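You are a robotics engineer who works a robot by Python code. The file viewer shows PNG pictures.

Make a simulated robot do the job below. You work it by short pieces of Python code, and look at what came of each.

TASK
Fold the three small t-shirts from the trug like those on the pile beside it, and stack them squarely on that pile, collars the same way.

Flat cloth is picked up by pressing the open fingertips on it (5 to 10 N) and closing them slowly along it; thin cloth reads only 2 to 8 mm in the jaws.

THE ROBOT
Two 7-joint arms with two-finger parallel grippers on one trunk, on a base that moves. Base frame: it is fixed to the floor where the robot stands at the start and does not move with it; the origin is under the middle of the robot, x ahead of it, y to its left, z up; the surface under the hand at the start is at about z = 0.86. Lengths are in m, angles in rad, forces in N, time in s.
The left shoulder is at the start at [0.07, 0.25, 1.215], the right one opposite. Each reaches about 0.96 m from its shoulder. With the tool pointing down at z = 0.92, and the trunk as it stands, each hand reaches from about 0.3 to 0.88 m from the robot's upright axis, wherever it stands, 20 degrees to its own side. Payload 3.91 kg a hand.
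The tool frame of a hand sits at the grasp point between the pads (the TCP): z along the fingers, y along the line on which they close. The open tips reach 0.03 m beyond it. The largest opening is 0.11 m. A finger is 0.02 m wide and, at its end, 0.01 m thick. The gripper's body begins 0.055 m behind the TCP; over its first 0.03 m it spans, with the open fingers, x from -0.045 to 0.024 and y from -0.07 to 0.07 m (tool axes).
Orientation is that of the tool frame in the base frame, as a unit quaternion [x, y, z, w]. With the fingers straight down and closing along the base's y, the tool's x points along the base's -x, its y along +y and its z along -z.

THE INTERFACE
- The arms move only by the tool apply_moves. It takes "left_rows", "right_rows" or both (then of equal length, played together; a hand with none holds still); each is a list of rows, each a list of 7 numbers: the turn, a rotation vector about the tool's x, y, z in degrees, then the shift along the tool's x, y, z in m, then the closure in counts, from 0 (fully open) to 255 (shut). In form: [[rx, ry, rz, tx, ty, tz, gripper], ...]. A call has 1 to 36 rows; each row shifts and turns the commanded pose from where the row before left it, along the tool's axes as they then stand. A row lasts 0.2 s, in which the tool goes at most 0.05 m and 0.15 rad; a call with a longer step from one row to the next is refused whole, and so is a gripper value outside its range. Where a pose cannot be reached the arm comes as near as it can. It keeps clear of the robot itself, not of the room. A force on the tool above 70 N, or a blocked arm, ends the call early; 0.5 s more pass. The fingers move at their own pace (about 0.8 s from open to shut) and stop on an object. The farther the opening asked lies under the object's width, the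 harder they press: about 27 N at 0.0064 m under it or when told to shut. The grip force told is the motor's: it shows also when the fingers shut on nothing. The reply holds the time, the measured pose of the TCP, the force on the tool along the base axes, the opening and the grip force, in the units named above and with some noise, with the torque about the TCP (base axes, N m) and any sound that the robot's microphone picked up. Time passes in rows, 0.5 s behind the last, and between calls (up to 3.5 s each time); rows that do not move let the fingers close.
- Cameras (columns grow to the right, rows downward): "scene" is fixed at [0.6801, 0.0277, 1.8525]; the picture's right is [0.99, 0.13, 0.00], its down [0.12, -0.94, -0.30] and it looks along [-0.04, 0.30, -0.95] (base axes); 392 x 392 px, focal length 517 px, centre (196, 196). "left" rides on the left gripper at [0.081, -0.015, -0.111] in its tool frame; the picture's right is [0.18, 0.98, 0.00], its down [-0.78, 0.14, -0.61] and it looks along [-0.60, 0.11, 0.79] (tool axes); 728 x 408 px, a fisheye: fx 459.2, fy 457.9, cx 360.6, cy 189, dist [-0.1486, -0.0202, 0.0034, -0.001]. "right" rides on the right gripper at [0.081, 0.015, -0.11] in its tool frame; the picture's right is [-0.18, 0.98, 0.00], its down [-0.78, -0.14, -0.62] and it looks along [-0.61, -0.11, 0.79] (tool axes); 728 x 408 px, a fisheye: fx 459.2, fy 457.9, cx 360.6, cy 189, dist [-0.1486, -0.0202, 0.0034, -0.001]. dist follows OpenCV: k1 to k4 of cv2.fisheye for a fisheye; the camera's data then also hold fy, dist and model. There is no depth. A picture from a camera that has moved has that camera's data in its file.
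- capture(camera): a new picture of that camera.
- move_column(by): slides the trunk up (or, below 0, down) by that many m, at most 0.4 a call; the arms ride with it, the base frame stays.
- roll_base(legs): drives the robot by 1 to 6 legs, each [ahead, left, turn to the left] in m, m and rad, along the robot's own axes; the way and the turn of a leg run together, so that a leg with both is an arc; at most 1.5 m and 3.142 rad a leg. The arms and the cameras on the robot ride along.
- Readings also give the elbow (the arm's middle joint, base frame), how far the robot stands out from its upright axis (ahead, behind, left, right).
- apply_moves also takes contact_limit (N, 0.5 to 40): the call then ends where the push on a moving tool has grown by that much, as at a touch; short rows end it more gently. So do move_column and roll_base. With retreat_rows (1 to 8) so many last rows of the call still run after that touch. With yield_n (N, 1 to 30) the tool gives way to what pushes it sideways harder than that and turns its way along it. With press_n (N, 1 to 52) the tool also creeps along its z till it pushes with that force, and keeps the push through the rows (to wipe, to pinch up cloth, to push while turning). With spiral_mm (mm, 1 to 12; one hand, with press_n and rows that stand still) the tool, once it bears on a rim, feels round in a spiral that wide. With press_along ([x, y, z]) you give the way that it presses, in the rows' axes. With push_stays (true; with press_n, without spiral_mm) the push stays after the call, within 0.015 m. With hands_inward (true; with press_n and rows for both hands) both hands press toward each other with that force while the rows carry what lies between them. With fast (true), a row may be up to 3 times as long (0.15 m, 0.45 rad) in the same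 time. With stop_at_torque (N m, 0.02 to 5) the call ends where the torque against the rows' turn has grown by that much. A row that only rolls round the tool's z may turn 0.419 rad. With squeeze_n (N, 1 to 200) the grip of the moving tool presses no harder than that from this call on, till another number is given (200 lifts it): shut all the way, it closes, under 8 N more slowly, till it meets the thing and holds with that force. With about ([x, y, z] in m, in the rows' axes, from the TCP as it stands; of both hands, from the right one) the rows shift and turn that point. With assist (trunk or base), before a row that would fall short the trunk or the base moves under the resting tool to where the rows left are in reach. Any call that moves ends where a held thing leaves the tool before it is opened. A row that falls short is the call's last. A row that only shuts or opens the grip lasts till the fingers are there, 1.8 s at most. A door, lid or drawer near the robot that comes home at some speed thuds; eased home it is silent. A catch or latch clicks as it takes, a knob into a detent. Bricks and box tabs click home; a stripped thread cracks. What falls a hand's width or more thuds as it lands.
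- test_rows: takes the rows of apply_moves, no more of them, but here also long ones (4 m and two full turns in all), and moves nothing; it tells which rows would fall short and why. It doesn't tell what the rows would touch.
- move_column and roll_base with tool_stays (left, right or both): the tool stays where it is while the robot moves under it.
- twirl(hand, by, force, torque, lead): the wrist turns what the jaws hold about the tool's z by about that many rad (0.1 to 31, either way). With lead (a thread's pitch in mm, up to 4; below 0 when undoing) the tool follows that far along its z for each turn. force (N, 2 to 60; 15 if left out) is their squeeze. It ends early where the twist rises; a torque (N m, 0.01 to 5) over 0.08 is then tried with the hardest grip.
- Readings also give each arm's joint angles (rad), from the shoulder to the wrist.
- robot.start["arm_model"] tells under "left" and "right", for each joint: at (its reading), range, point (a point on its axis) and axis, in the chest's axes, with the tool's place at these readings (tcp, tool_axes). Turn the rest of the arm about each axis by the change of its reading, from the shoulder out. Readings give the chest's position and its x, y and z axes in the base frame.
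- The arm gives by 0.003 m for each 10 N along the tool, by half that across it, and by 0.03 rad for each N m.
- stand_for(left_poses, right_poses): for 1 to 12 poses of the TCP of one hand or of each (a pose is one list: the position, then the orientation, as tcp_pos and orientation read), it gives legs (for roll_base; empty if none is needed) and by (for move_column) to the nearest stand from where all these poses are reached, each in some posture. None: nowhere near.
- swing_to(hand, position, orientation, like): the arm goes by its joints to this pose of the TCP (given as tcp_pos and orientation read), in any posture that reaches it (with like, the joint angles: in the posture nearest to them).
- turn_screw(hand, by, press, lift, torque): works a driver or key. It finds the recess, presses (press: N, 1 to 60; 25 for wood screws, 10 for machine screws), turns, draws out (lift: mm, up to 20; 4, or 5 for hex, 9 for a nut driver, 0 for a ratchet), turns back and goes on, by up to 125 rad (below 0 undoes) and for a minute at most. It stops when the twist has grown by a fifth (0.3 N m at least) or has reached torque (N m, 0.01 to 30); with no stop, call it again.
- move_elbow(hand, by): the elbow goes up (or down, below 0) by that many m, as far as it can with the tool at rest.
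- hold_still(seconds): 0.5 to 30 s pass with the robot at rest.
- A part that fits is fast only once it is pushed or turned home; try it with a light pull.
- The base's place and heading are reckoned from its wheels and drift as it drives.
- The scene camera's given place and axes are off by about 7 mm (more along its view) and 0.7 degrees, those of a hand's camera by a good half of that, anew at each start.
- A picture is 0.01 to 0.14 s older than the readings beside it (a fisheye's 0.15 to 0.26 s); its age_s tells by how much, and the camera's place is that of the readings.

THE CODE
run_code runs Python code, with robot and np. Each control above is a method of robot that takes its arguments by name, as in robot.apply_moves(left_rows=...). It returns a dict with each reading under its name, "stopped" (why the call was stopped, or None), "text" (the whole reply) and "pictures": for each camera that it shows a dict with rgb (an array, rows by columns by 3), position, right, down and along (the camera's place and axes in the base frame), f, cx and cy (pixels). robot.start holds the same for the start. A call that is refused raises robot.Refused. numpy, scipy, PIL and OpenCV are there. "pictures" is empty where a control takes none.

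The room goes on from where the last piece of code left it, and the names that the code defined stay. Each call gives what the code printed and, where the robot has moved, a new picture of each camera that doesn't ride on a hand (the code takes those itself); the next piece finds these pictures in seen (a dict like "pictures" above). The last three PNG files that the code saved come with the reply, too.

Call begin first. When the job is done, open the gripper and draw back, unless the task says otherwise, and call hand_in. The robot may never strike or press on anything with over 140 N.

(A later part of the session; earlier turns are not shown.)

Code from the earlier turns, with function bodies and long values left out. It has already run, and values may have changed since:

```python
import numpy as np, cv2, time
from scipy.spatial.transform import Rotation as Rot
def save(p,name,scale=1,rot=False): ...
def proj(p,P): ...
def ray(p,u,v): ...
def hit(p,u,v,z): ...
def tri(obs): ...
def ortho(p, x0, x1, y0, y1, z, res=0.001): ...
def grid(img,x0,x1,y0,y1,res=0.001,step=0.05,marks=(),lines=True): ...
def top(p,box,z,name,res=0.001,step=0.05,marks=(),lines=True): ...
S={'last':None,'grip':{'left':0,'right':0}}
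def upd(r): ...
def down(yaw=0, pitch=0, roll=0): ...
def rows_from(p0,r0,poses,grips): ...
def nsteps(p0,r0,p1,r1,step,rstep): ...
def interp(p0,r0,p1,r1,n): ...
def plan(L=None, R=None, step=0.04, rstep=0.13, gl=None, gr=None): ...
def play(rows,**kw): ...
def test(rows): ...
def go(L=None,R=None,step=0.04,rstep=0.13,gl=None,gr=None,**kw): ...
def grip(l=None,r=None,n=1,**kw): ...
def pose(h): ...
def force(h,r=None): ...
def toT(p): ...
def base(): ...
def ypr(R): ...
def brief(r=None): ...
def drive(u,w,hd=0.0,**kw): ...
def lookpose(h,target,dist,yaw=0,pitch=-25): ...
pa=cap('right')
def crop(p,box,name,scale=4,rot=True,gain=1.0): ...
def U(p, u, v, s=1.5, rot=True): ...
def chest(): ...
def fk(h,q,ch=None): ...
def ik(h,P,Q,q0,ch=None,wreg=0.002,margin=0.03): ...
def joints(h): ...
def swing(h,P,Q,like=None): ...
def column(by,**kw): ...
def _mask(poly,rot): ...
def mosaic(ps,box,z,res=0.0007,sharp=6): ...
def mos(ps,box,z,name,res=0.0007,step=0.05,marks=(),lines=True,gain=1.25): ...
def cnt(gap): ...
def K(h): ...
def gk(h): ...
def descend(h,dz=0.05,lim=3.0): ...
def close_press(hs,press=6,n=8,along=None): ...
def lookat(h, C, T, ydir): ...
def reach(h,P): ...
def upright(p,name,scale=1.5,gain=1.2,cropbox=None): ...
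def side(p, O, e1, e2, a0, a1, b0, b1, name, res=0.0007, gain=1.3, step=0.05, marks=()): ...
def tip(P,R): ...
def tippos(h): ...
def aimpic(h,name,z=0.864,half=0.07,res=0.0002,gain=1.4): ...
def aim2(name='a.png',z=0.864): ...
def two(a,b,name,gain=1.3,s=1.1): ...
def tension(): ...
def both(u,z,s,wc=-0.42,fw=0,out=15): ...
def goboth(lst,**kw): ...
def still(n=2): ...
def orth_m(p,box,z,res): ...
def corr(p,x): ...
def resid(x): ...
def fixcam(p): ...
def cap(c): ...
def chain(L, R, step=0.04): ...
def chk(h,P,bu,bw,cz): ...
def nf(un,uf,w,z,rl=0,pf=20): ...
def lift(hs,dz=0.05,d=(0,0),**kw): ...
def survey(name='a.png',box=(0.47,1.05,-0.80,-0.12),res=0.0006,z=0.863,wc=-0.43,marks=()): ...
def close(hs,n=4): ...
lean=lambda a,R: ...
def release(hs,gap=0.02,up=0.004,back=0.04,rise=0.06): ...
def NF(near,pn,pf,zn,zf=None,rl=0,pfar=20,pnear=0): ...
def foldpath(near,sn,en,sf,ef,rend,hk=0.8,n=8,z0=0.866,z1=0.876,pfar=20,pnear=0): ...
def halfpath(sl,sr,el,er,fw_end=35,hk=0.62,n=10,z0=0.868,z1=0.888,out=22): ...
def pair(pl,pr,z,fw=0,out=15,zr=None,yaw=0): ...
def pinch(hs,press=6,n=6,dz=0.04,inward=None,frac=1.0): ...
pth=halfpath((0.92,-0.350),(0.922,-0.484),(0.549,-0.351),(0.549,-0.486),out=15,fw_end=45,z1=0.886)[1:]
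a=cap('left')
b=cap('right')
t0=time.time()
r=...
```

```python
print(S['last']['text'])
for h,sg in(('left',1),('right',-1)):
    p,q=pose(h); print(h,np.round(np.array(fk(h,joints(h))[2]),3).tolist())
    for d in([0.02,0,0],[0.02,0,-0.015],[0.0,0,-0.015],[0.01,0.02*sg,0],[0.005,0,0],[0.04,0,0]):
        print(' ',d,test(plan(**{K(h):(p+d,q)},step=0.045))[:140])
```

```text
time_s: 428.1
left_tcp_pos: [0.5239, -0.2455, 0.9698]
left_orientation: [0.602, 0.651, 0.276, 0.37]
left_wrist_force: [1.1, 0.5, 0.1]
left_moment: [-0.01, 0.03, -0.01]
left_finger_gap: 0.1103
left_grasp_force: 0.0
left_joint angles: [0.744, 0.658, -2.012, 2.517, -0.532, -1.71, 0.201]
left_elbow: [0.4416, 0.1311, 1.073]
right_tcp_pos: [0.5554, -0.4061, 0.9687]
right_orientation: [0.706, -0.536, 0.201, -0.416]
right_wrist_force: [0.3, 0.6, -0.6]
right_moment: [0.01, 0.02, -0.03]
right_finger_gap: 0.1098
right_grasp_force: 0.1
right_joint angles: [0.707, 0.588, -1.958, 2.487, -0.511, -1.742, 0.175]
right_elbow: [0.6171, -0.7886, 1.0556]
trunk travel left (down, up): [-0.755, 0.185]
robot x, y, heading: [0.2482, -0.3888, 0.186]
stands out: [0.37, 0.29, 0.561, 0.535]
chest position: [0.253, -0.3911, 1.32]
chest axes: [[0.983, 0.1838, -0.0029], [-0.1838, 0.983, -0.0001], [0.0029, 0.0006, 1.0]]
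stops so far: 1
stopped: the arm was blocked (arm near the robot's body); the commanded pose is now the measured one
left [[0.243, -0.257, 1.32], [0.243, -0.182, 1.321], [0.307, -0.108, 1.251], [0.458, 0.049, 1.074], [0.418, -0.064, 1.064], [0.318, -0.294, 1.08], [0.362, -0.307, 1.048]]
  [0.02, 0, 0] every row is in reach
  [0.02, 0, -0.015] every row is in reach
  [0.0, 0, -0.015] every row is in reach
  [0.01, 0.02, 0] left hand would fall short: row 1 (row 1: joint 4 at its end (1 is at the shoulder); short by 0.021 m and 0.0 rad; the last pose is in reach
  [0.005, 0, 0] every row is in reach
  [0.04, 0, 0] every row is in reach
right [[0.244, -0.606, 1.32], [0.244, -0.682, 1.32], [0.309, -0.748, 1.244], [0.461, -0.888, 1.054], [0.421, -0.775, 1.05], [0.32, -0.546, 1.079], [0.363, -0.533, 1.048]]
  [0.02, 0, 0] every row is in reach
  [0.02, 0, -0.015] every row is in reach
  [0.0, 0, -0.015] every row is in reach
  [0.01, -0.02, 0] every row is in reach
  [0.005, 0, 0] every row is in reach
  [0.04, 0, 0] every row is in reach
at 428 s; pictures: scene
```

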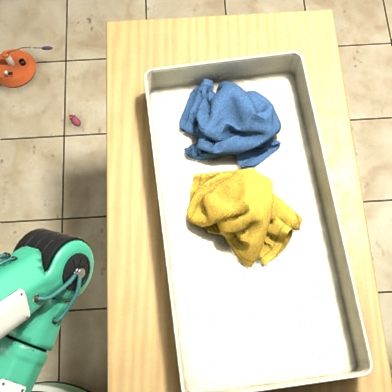

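```python
t0=time.time()
r=grip(l=cnt(0.02),r=cnt(0.02))
r=lift(['left','right'],0.0,(0.12,0)); brief()
r=goboth([pair((0.70,-0.30),(0.70,-0.54),1.03,35),pair((0.70,-0.28),(0.70,-0.56),1.15,10)]); brief()
if r is not None:
    m=survey(wc=-0.42,z=0.875); brief()
print(time.time()-t0)
```

```text
t=430.7 stopped=None base=[ 0.173 -0.428  0.003] chest z=1.319
 l p=[ 0.5898 -0.3375  0.9699] ypr=[-100.3    8.8   54.4] F=[-0.3 -0.3  0.6] gap=0.0197 gf=0.0 j=[ 0.94  0.72 -1.84  2.37 -0.23 -1.43  0.21]
 r p=[ 0.5917 -0.5008  0.9691] ypr=[ 99.9   9.2 -54.4] F=[-0.4 -0.2 -1.3] gap=0.0201 gf=0.1 j=[ 0.89  0.66 -1.79  2.34 -0.22 -1.47  0.18]
t=433.3 stopped=None base=[ 0.173 -0.428  0.003] chest z=1.317
 l p=[ 0.6942 -0.2726  1.1795] ypr=[-92.8  14.8  10.4] F=[-0.5 -0.3 -1.1] gap=0.0197 gf=0.0 j=[ 1.62  0.88 -1.5   2.1   1.58 -1.34 -0.37]
 r p=[ 0.6937 -0.5687  1.1769] ypr=[ 92.8  14.8 -10.4] F=[-0.1  0.8  0.9] gap=0.0201 gf=0.1 j=[ 1.52  0.83 -1.39  2.09  1.53 -1.41 -0.33]
t=438.5 stopped=None base=[ 0.173 -0.428  0.003] chest z=1.314
 l p=[ 0.7814 -0.2963  1.2624] ypr=[  0.1 -18.   -0.1] F=[-0.6 -0.1 -0.4] gap=0.1101 gf=0.0 j=[ 1.85  0.48 -1.67  1.4   2.07 -1.83  0.96]
 r p=[ 0.7803 -0.5467  1.262 ] ypr=[ -0.2 -17.8  -0.4] F=[-0.  -0.1 -0.2] gap=0.1092 gf=0.1 j=[ 1.86  0.44 -1.68  1.39  2.08 -1.81  0.99]
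19.54003143310547
at 438 s; pictures: scene, a.png
```

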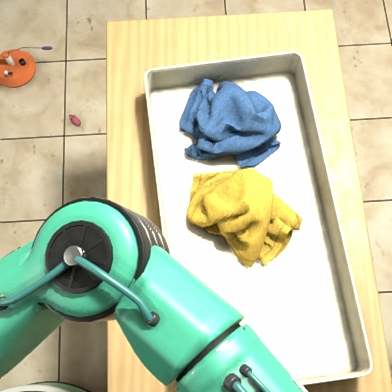

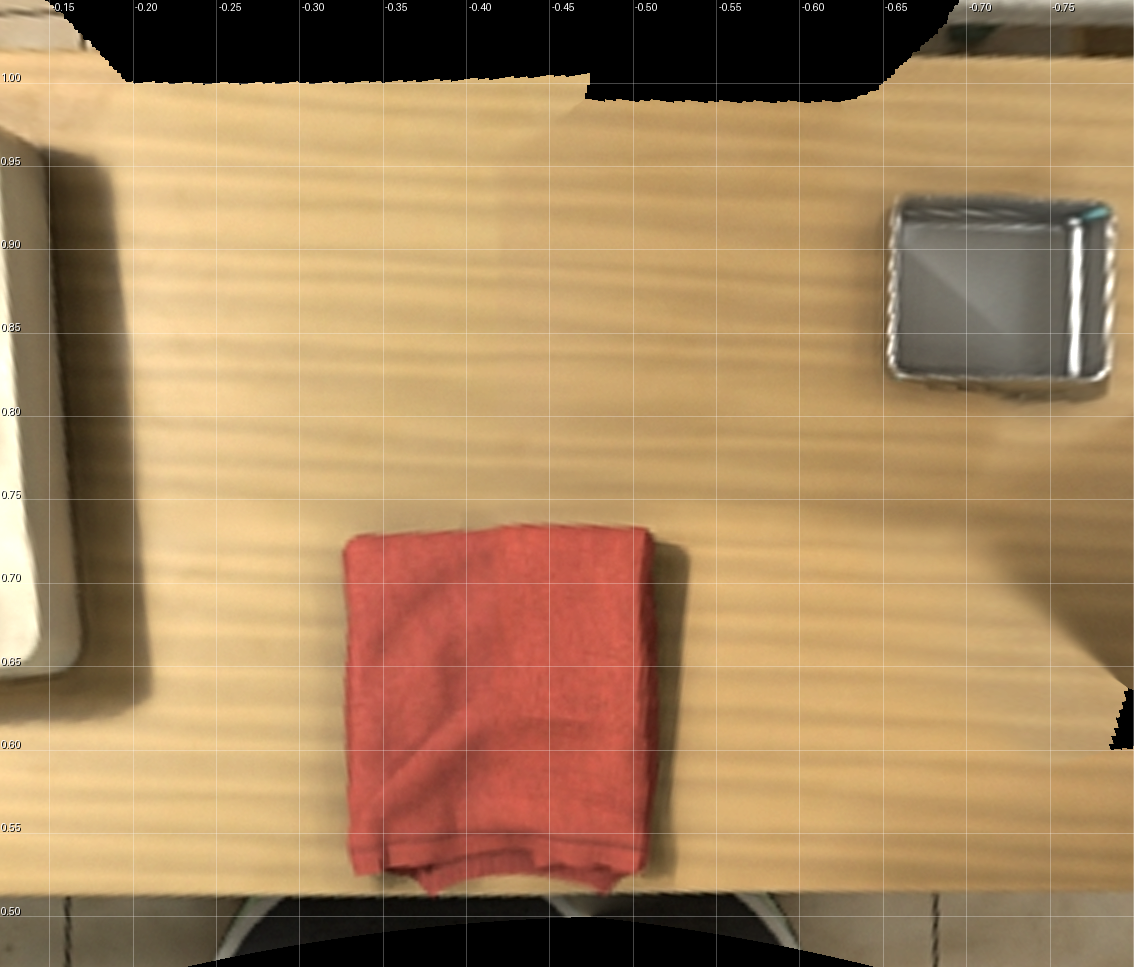

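```python
t0=time.time()
P=lookpose('right',[0.63,-0.49,0.875],0.27,90,35); print(P[0])
W=[(np.array([0.65,-0.68,1.12]),down(45,10)),P]
Lp=[(np.array([0.65,-0.2,1.25]),down(0,0))]*2
print(test(plan(R=W,L=Lp)))
r=go(R=W,L=Lp); still(); a=cap('right'); save(np.clip(a['rgb']*1.4,0,255),'b.png',1.5,True)
side(a,[0,-0.51,0],[-1,0,0],[0,0,1],-0.78,-0.48,0.84,0.96,'a.png',0.00025,step=0.02)
```

```text
[ 0.62882908 -0.60069517  0.95371036]
every row is in reach
at 443 s; pictures: scene, b.png, a.png
```

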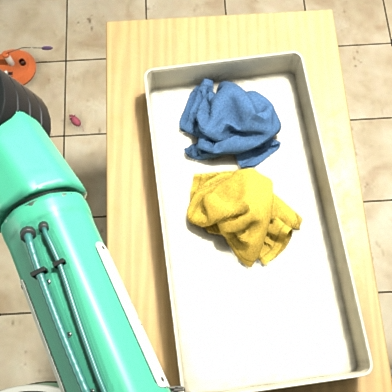

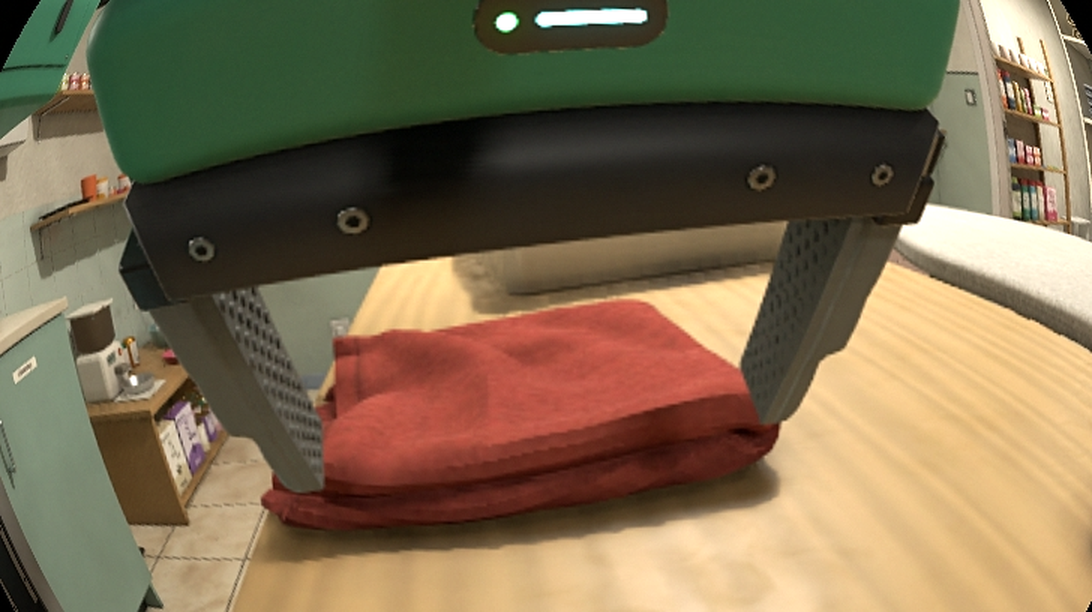

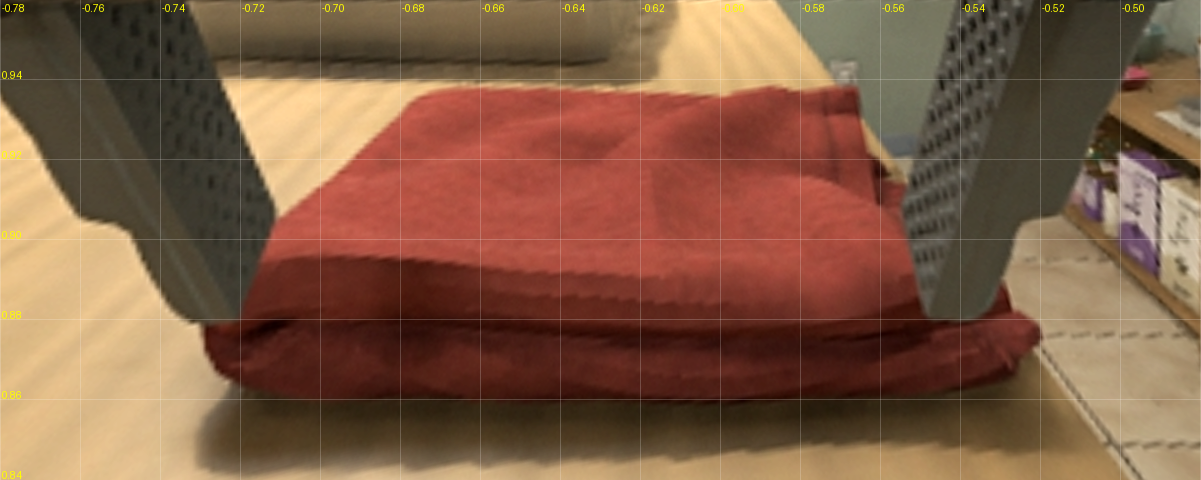

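```python
t0=time.time()
r=go(R=[(np.array([0.7,-0.62,1.1]),down(45,10))],step=0.048,rstep=0.145)
r=drive(0.11,-0.42); brief()
W=[tip([0.77,-0.418,1.0],down(0,0)),tip([0.765,-0.418,0.864],down(0,0))]
W2=[tip([0.697,-0.418,0.864],down(0,0))]
print(chain(None,W+W2))
r=go(R=W,gr=0); brief()
r=go(R=W2,step=0.008); brief()
r=go(R=[tip([0.72,-0.418,0.87],down(0,0)),tip([0.72,-0.418,0.98],down(0,0))])
P=lookpose('right',[0.58,-0.42,0.875],0.45,0,-25); r=go(R=P); still(1); a=cap('right')
m=mos([a],(0.42,0.76,-0.62,-0.22),0.87,'a.png',0.0004); print(time.time()-t0)
```

```text
t=446.8 stopped=None base=[ 0.109 -0.424 -0.003] chest z=1.317
 l p=[ 0.5862 -0.1905  1.2471] ypr=[-0.2  0.2  0.2] F=[ 0.8  0.1 -0.6] gap=0.1101 gf=0.0 j=[ 1.94  0.94 -1.66  2.09  1.86 -1.65  1.15]
 r p=[ 0.6353 -0.6123  1.1004] ypr=[45.   9.9  0. ] F=[-0.1  0.1 -0.2] gap=0.1092 gf=0.1 j=[ 1.66  0.87 -1.75  2.06  1.49 -1.28  0.41]
every row is in reach
t=450.1 stopped=None base=[ 0.109 -0.424 -0.003] chest z=1.316
 l p=[ 0.5864 -0.1904  1.2479] ypr=[-0.2  0.2  0.1] F=[ 0.9  0.5 -0.6] gap=0.1101 gf=0.1 j=[ 1.95  0.94 -1.66  2.1   1.86 -1.65  1.16]
 r p=[ 0.7661 -0.4205  0.8923] ypr=[ 0.2  0.1 -0. ] F=[-0.2  0.3 -0.5] gap=0.1092 gf=0.0 j=[ 1.33  0.13 -1.83  1.11  1.47 -1.21  1.02]
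t=452.3 stopped=None base=[ 0.109 -0.424 -0.003] chest z=1.315
 l p=[ 0.5864 -0.1904  1.248 ] ypr=[-0.2  0.2  0.1] F=[0.5 0.3 0.4] gap=0.1101 gf=0.0 j=[ 1.95  0.94 -1.66  2.1   1.86 -1.65  1.16]
 r p=[ 0.6958 -0.4166  0.8948] ypr=[ 0.2  0.1 -0. ] F=[ 0.3 -0.2  1.1] gap=0.1092 gf=0.0 j=[ 1.35  0.21 -1.87  1.39  1.4  -1.2   1.24]
26.27734375
at 456 s; pictures: scene, a.png
```

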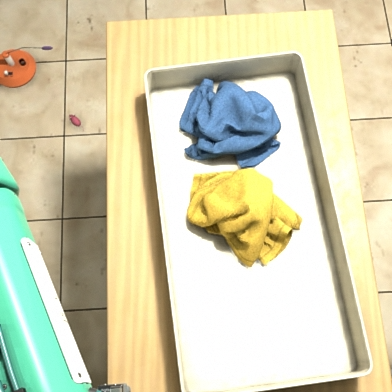

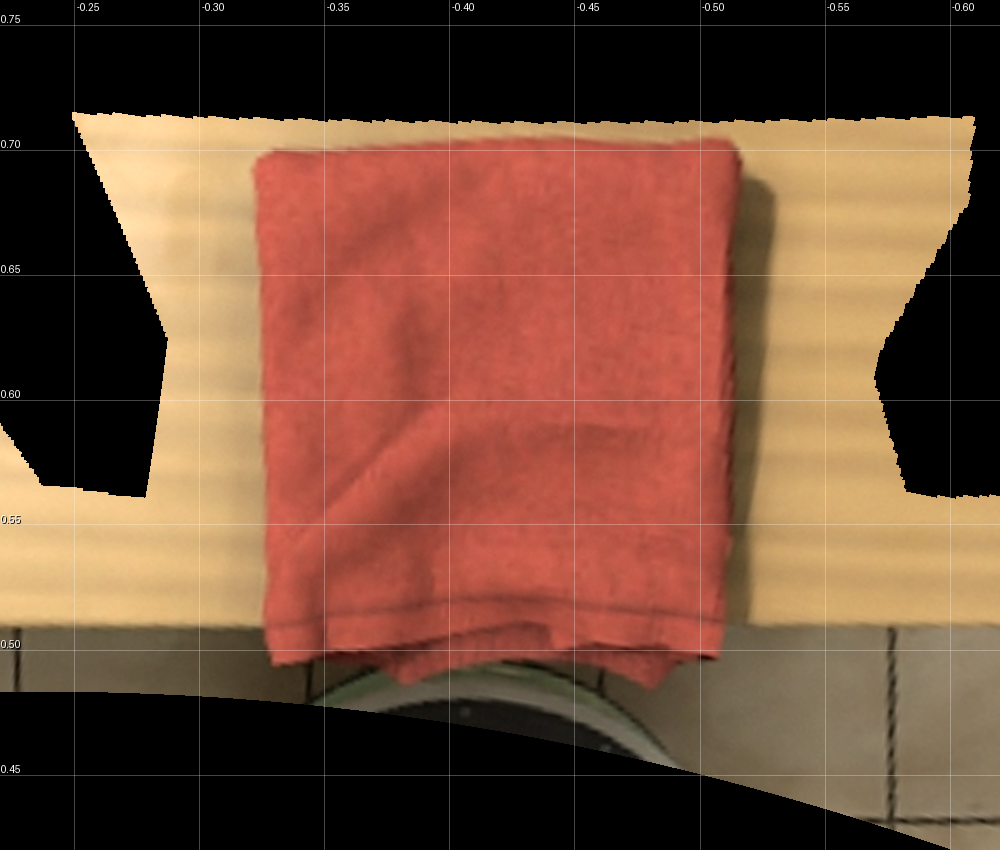

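```python
t0=time.time()
r=go(R=[tip([0.735,-0.418,0.98],down(0,0)),tip([0.73,-0.418,0.864],down(0,0))],gr=0)
r=go(R=[tip([0.669,-0.418,0.864],down(0,0))],step=0.008); brief()
r=go(R=[tip([0.70,-0.418,0.87],down(0,0)),tip([0.70,-0.418,0.98],down(0,0))])
P=lookpose('right',[0.555,-0.42,0.875],0.45,0,-25); r=go(R=P); still(1); a=cap('right')
m=mos([a],(0.42,0.76,-0.62,-0.22),0.87,'a.png',0.0004); print(time.time()-t0)
app=[pair((0.6,-0.27),(0.6,-0.57),1.05,20),pair((0.50,-0.33),(0.50,-0.51),0.96,55),pair((0.44,-0.345),(0.44,-0.495),0.90,70),pair((0.44,-0.35),(0.44,-0.49),0.865,80),pair((0.503,-0.356),(0.503,-0.482),0.865,80)]
for k in range(1,6): print(k,chain([a for a,b in app[:k]],[b for a,b in app[:k]]))
```

```text
t=460.7 stopped=None base=[ 0.109 -0.424 -0.003] chest z=1.318
 l p=[ 0.5855 -0.1917  1.2492] ypr=[-0.2  0.2  0.1] F=[-0.6  0.2  0.3] gap=0.1101 gf=0.1 j=[ 1.94  0.94 -1.66  2.1   1.86 -1.64  1.16]
 r p=[ 0.6663 -0.4175  0.895 ] ypr=[-0.1  0.3  0.3] F=[ 0.5  0.  -0.6] gap=0.1092 gf=0.2 j=[ 1.34  0.23 -1.87  1.5   1.35 -1.2   1.33]
23.975775241851807
1 every row is in reach
2 every row is in reach
3 every row is in reach
4 every row is in reach
5 every row is in reach
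at 464 s; pictures: scene, a.png
```

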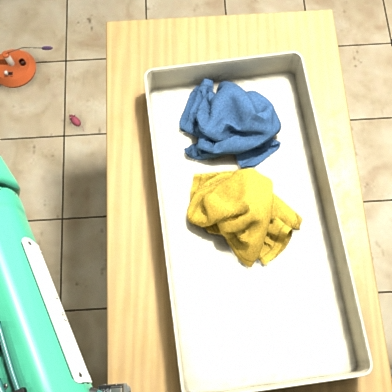

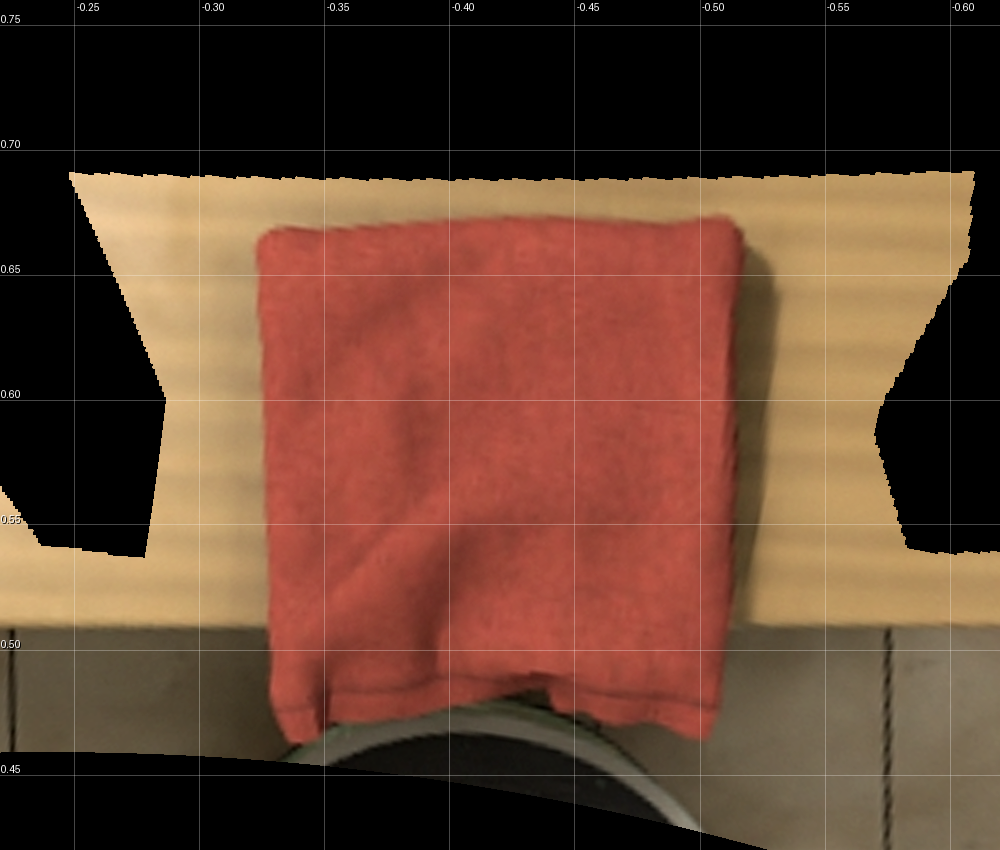

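```python
t0=time.time()
r=go(L=(np.array([0.6,-0.2,1.2]),down(-30,10)),R=(np.array([0.6,-0.62,1.2]),down(30,10)))
app=[pair((0.6,-0.27),(0.6,-0.57),1.08,20),pair((0.48,-0.33),(0.48,-0.51),0.99,55),pair((0.435,-0.345),(0.435,-0.495),0.92,70),pair((0.44,-0.35),(0.44,-0.49),0.858,80)]
r=goboth(app,gl=0,gr=0); still(1); brief()
a=cap('left'); b=cap('right')
def sides(a,b,wl,wr,name,u0=0.40,u1=0.70,z0=0.76,z1=0.96,res=0.0004):
    A=side(a,[0,wl,0],[1,0,0],[0,0,1],u0,u1,z0,z1,None,res,step=0.02,gain=1.5); B=side(b,[0,wr,0],[1,0,0],[0,0,1],u0,u1,z0,z1,None,res,step=0.02,gain=1.5)
    save(np.concatenate([np.asarray(A),np.asarray(B)],1),name)
sides(a,b,-0.356,-0.482,'a.png'); two(a,b,'b.png'); print(time.time()-t0)
```

```text
left hand would fall short: row 12, 13, 14, 15, 16, 17, 18, 19 (row 12: joint 4 at its end (1 is at the shoulder); short by 0.033 m and 0.105 rad; another posture of the arm reaches the last pose; with assist the robot looks for a place from which the rows are in reach)
right hand would fall short: row 12, 13, 14, 15, 16, 17, 18, 19 (row 12: joint 4 at its end (1 is at the shoulder); short by 0.03 m and 0.105 rad; another posture of the arm reaches the last pose; with assist the robot looks for a place from which the rows are in reach)
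t=467.0 stopped=None base=[ 0.109 -0.424 -0.003] chest z=1.321
 l p=[ 0.5992 -0.2009  1.1988] ypr=[-30.1  10.    0.3] F=[-0.6 -0.3  0.9] gap=0.1101 gf=0.0 j=[ 1.82  0.99 -1.65  2.18  1.64 -1.46  0.67]
 r p=[ 0.5994 -0.6211  1.1981] ypr=[29.9  9.9  0.1] F=[-1.  -0.7  0.3] gap=0.1092 gf=0.1 j=[ 1.67  0.93 -1.49  2.17  1.6  -1.54  0.73]
8.530431985855103
at 467 s; pictures: scene, a.png, b.png
```

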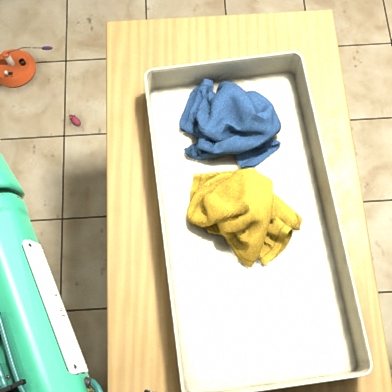

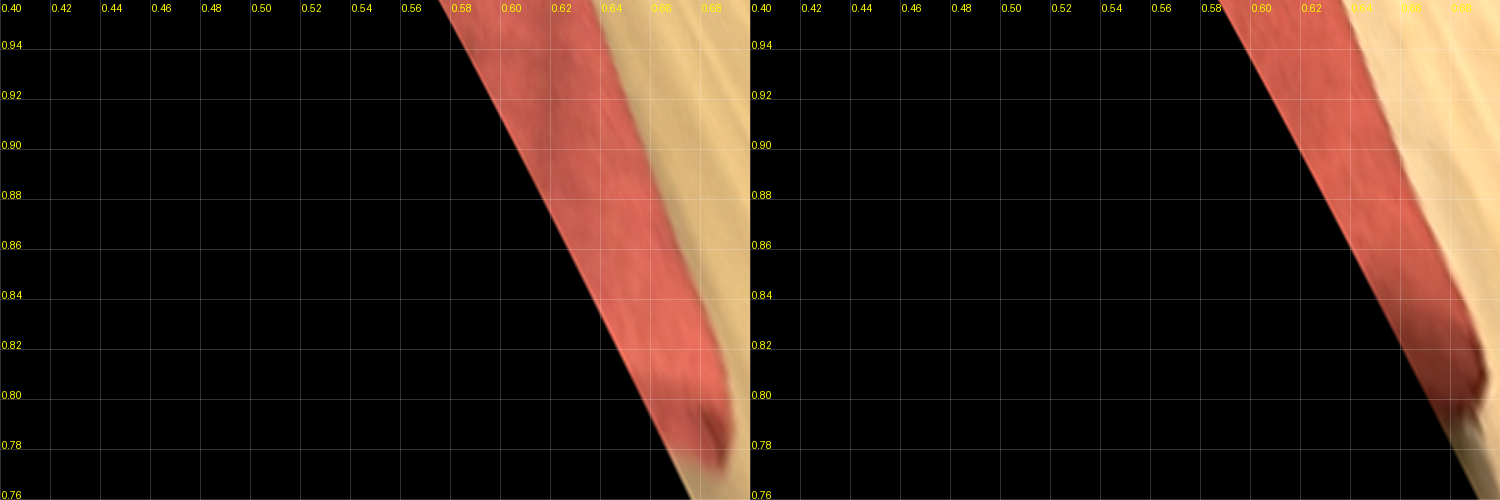

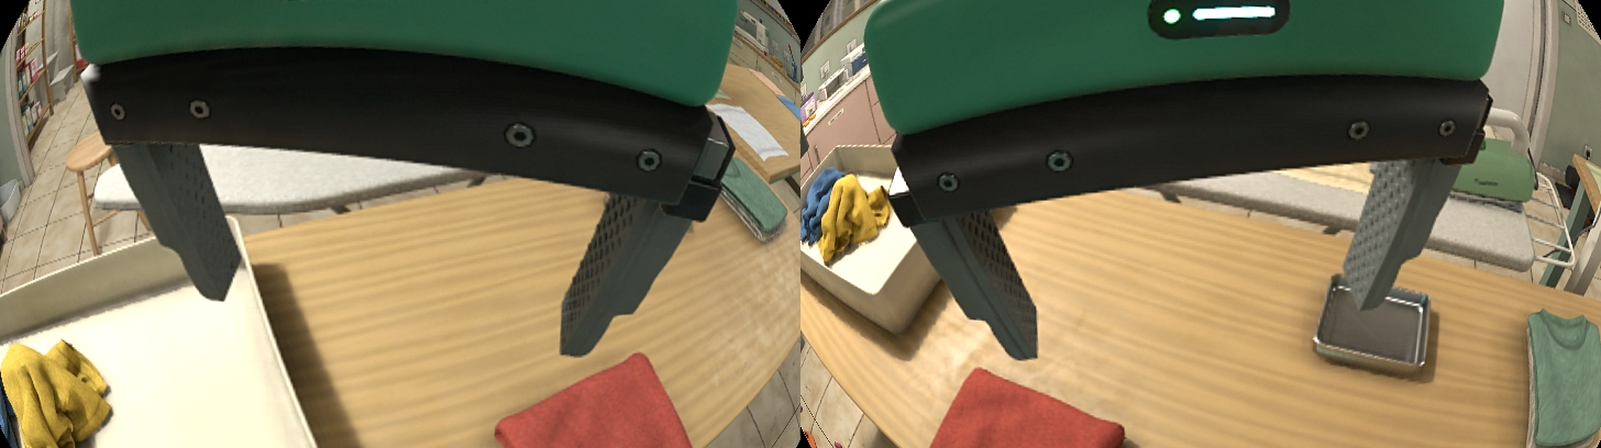

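```python
t0=time.time()
r=drive(0.04,-0.42); brief()
app=[pair((0.58,-0.27),(0.58,-0.57),1.08,20),pair((0.48,-0.33),(0.48,-0.51),0.98,50),pair((0.435,-0.345),(0.435,-0.495),0.91,68),pair((0.44,-0.35),(0.44,-0.49),0.858,80)]
r=goboth(app,gl=0,gr=0)
if r is not None:
    still(1); brief()
    a=cap('left'); b=cap('right')
    sides(a,b,-0.356,-0.482,'a.png'); two(a,b,'b.png'); print(time.time()-t0)
```

```text
t=468.6 stopped=None base=[ 0.041 -0.419  0.001] chest z=1.320
 l p=[ 0.5269 -0.1929  1.1997] ypr=[-29.8  10.1   0.3] F=[0.4 0.  0.3] gap=0.1101 gf=0.1 j=[ 1.81  0.99 -1.65  2.18  1.64 -1.46  0.66]
 r p=[ 0.5287 -0.6148  1.1975] ypr=[30.  10.1  0.1] F=[ 0.5  0.7 -0.1] gap=0.1092 gf=0.1 j=[ 1.67  0.93 -1.49  2.17  1.6  -1.54  0.73]
t=473.8 stopped=None base=[ 0.041 -0.419  0.001] chest z=1.320
 l p=[ 0.4127 -0.3423  0.8622] ypr=[-104.8    2.6   80.1] F=[0.3 0.3 0.3] gap=0.1101 gf=0.0 j=[ 0.75  0.54 -2.14  1.97 -0.97 -1.59  0.45]
 r p=[ 0.4119 -0.4977  0.8646] ypr=[104.6   2.5 -80.1] F=[-0.3  0.1  0.3] gap=0.1092 gf=0.1 j=[ 0.72  0.56 -2.11  1.98 -0.99 -1.57  0.43]
10.855861186981201
at 474 s; pictures: scene, a.png, b.png
```

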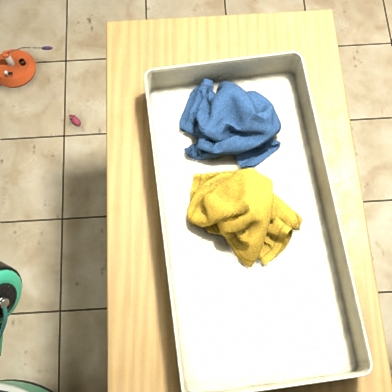

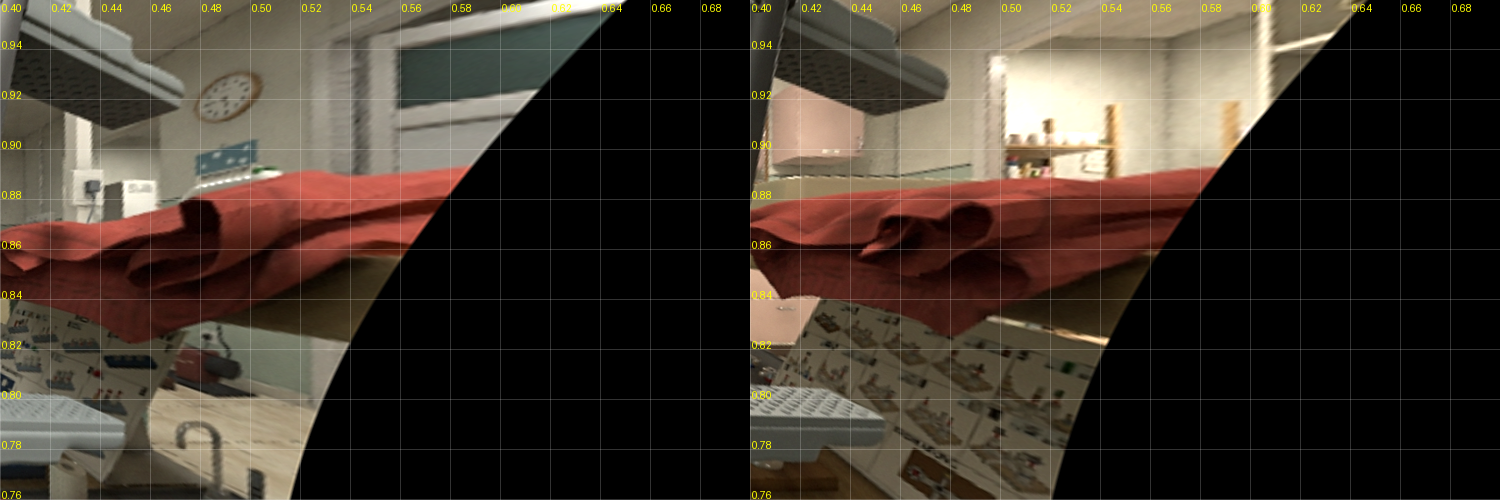

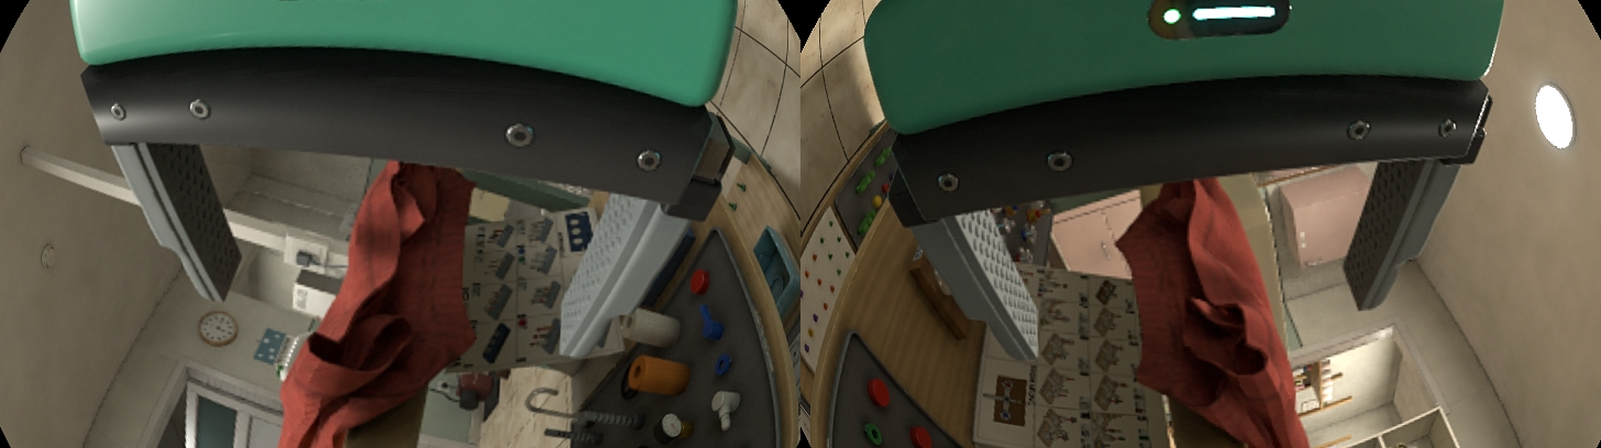

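```python
t0=time.time()
r=goboth([pair((0.502,-0.356),(0.502,-0.482),0.858,80)],step=0.02); brief()
def closing_move(target,n=6,g1=255):
    rows={}
    for h,P in zip(('left','right'),target):
        p,q=pose(h); g0=S['grip'][h]
        rows[h]=rows_from(p,q,interp(p,q,P[0],P[1],n),[g0+(g1-g0)*(k+1)/n for k in range(n)])
    return play(rows)
r=closing_move(pair((0.502,-0.356),(0.502,-0.482),0.866,80),6,cnt(0.03)); brief()
a=cap('left'); b=cap('right'); two(a,b,'a.png')
r=grip(l=255,r=255); brief()
a=cap('left'); b=cap('right'); two(a,b,'b.png'); print(time.time()-t0)
```

```text
t=475.5 stopped=None base=[ 0.041 -0.419  0.001] chest z=1.320
 l p=[ 0.4753 -0.3484  0.8641] ypr=[-104.8    2.4   80.6] F=[0.1 0.4 0. ] gap=0.1101 gf=0.0 j=[ 0.82  0.53 -2.09  1.9  -0.89 -1.48  0.48]
 r p=[ 0.4738 -0.4889  0.8617] ypr=[104.6   2.5 -80.1] F=[ 0.6 -0.1  0.6] gap=0.1092 gf=0.0 j=[ 0.79  0.55 -2.05  1.9  -0.9  -1.46  0.47]
t=477.9 stopped=None base=[ 0.041 -0.419  0.001] chest z=1.320
 l p=[ 0.4736 -0.3476  0.8716] ypr=[-104.7    2.9   80.2] F=[-0.4  1.3 -0.5] gap=0.0302 gf=0.1 j=[ 0.82  0.54 -2.08  1.93 -0.88 -1.48  0.48]
 r p=[ 0.473  -0.4903  0.871 ] ypr=[105.1   2.7 -80.6] F=[ 0.9 -0.3  0. ] gap=0.0288 gf=0.0 j=[ 0.79  0.56 -2.05  1.93 -0.91 -1.46  0.46]
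t=479.7 stopped=None base=[ 0.041 -0.419  0.001] chest z=1.320
 l p=[ 0.4725 -0.3489  0.8721] ypr=[-104.7    2.9   80.2] F=[ 0.6 -0.5  1.6] gap=0.0076 gf=21.2 j=[ 0.82  0.54 -2.08  1.93 -0.88 -1.48  0.47]
 r p=[ 0.4733 -0.4904  0.8708] ypr=[105.2   2.7 -80.8] F=[ 0.2 -0.9  0.3] gap=0.0083 gf=19.2 j=[ 0.79  0.56 -2.05  1.93 -0.92 -1.46  0.46]
40.399789810180664
at 480 s; pictures: scene, a.png, b.png
```

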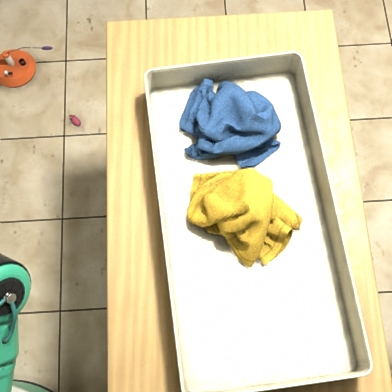

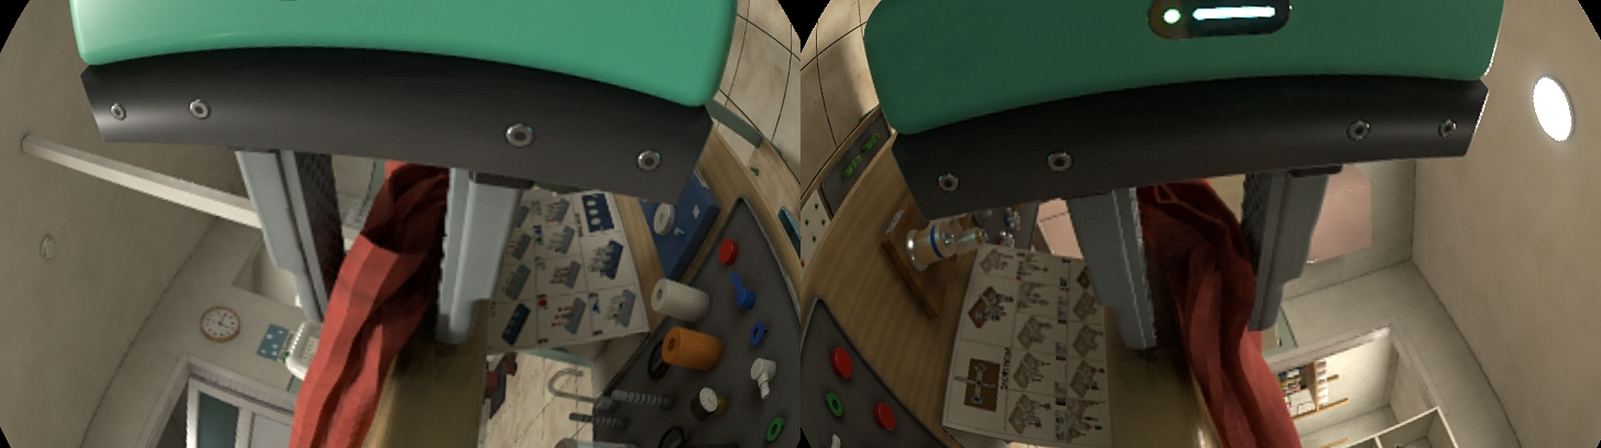

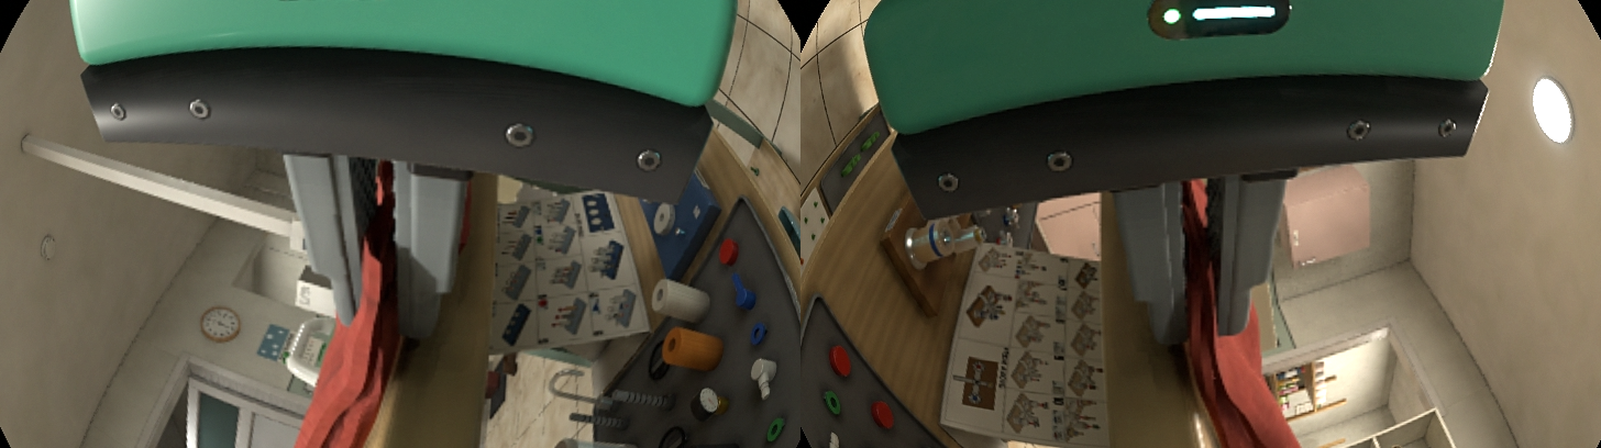

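```python
t0=time.time()
def refix(p,h='right'):
    q=toT(p) if 'cam' not in p and False else dict(p); q['cam']=h
    ref=cap.__globals__['CAL'][7 if h=='right' else 1]
    B=np.array([ref['tq'].inv().apply(ref[k]) for k in('right','down','along')]).T
    q['tq']=Rot.from_matrix(np.array([q[k] for k in('right','down','along')]).T@B.T)
    return fixcam(q)
PA=refix(pa)
m=mos([PA],(0.68,0.98,-1.2,-0.88),0.888,'a.png',0.0003,step=0.02)
pth=[]
for k in range(1,7):
    a=np.radians(90*k/6); pth.append(pair((0.67-0.168*np.cos(a),-0.356),(0.67-0.168*np.cos(a),-0.482),0.868+0.172*np.sin(a),80-70*k/6))
pth.append(pair((0.66,-0.356),(0.66,-0.482),1.16,0))
r=goboth(pth,step=0.025); brief()
a=cap('left'); b=cap('right'); two(a,b,'b.png'); print(time.time()-t0)
```

```text
t=484.9 stopped=None base=[ 0.041 -0.419  0.001] chest z=1.322
 l p=[ 0.659  -0.3472  1.1886] ypr=[-90.   14.9   0.1] F=[-0.  -0.1 -0.2] gap=0.0072 gf=21.0 j=[ 1.62  0.53 -1.5   1.62  1.73 -1.43 -0.48]
 r p=[ 0.6616 -0.4899  1.189 ] ypr=[89.9 15.4  0.2] F=[ 0.9  0.1 -0.5] gap=0.0076 gf=19.0 j=[ 1.59  0.54 -1.47  1.61  1.72 -1.45 -0.49]
71.79465961456299
at 485 s; pictures: scene, a.png, b.png
```

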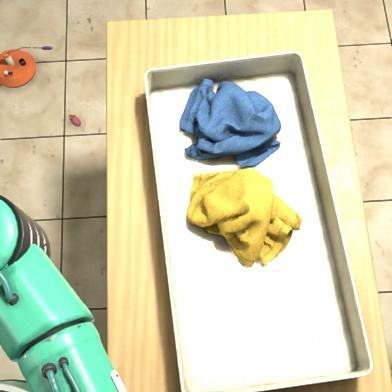

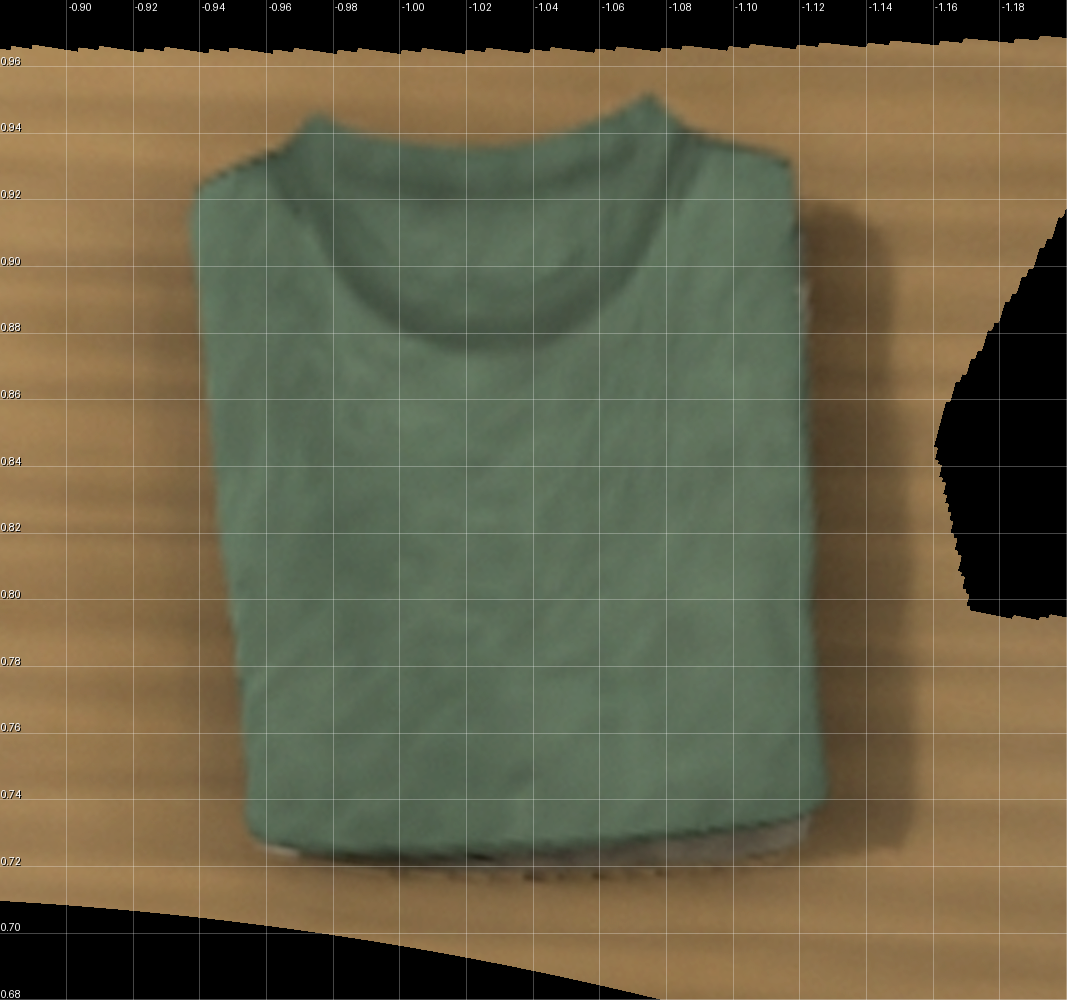

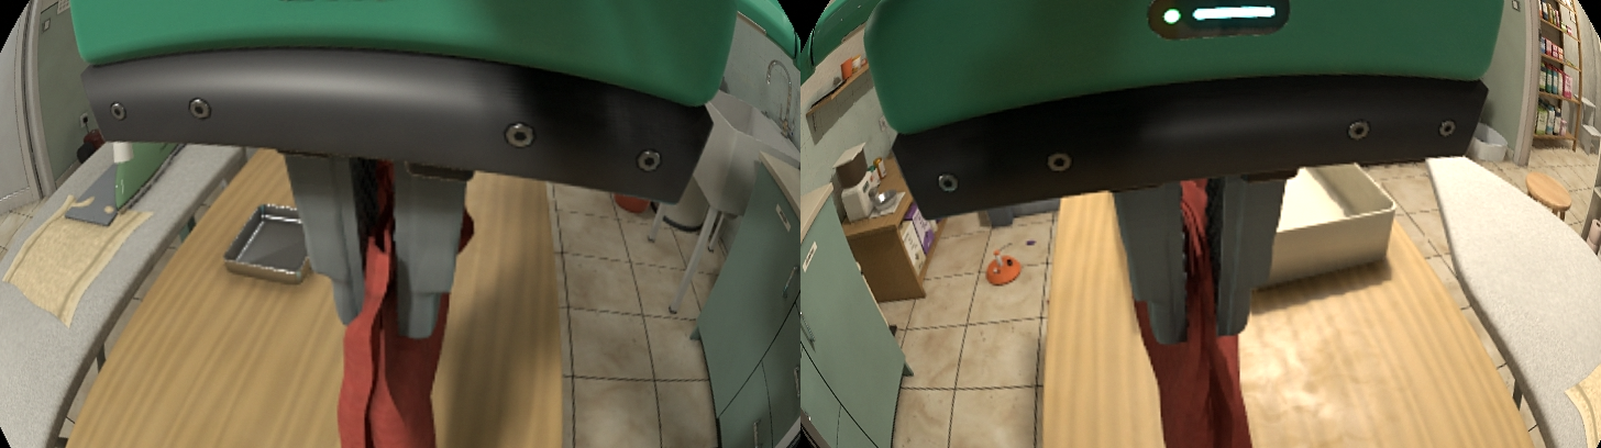

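```python
t0=time.time()
r=drive(0.18,-1.05); brief()
a=cap('left'); b=cap('right'); two(a,b,'b.png')
PILE=np.array([0.725,-1.041]); PA_=3.6
def onpile(s,z,fw,sep=0.126,off=0.0):
    e=np.array([np.cos(np.radians(PA_)),np.sin(np.radians(PA_))]); n=np.array([-e[1],e[0]]); c=PILE+s*e+off*n
    return pair(c+n*sep/2,c-n*sep/2,z,fw,yaw=PA_)
qn=joints('left')
for cz in(1.3,1.2,1.12):
    print(cz,[chk('left',onpile(s,z,fw)[0],0.18,-1.05,cz)[0] for s,z,fw in((0.17,0.91,-20),(0.17,0.91,-30),(0.17,0.91,-40),(0.22,0.92,-15),(0.22,0.92,-25),(0.0,1.1,0))])
A=ortho(a,0.65,1.0,-1.22,-0.87,0.888,0.0005); B=ortho(b,0.65,1.0,-1.22,-0.87,0.888,0.0005)
save(np.concatenate([np.asarray(grid(x,0.65,1.0,-1.22,-0.87,0.0005,0.02)) for x in(A,B)],1),'a.png'); print(time.time()-t0)
```

```text
t=489.8 stopped=None base=[ 0.183 -1.059  0.005] chest z=1.324
 l p=[ 0.8012 -0.987   1.1872] ypr=[-90.   14.9   0.1] F=[ 0.2 -0.4 -1. ] gap=0.0072 gf=20.5 j=[ 1.62  0.53 -1.5   1.62  1.73 -1.43 -0.48]
 r p=[ 0.8024 -1.1302  1.187 ] ypr=[89.8 15.4  0.3] F=[ 0.2  0.1 -1. ] gap=0.0076 gf=18.7 j=[ 1.59  0.54 -1.47  1.61  1.72 -1.45 -0.49]
1.3 [0.0, 0.004, 0.033, 0.0, 0.027, 0.0]
1.2 [0.0, 0.0, 0.014, 0.0, 0.012, 0.0]
1.12 [0.0, 0.0, 0.008, 0.0, 0.008, 0.0]
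35.55702543258667
at 490 s; pictures: scene, b.png, a.png
```

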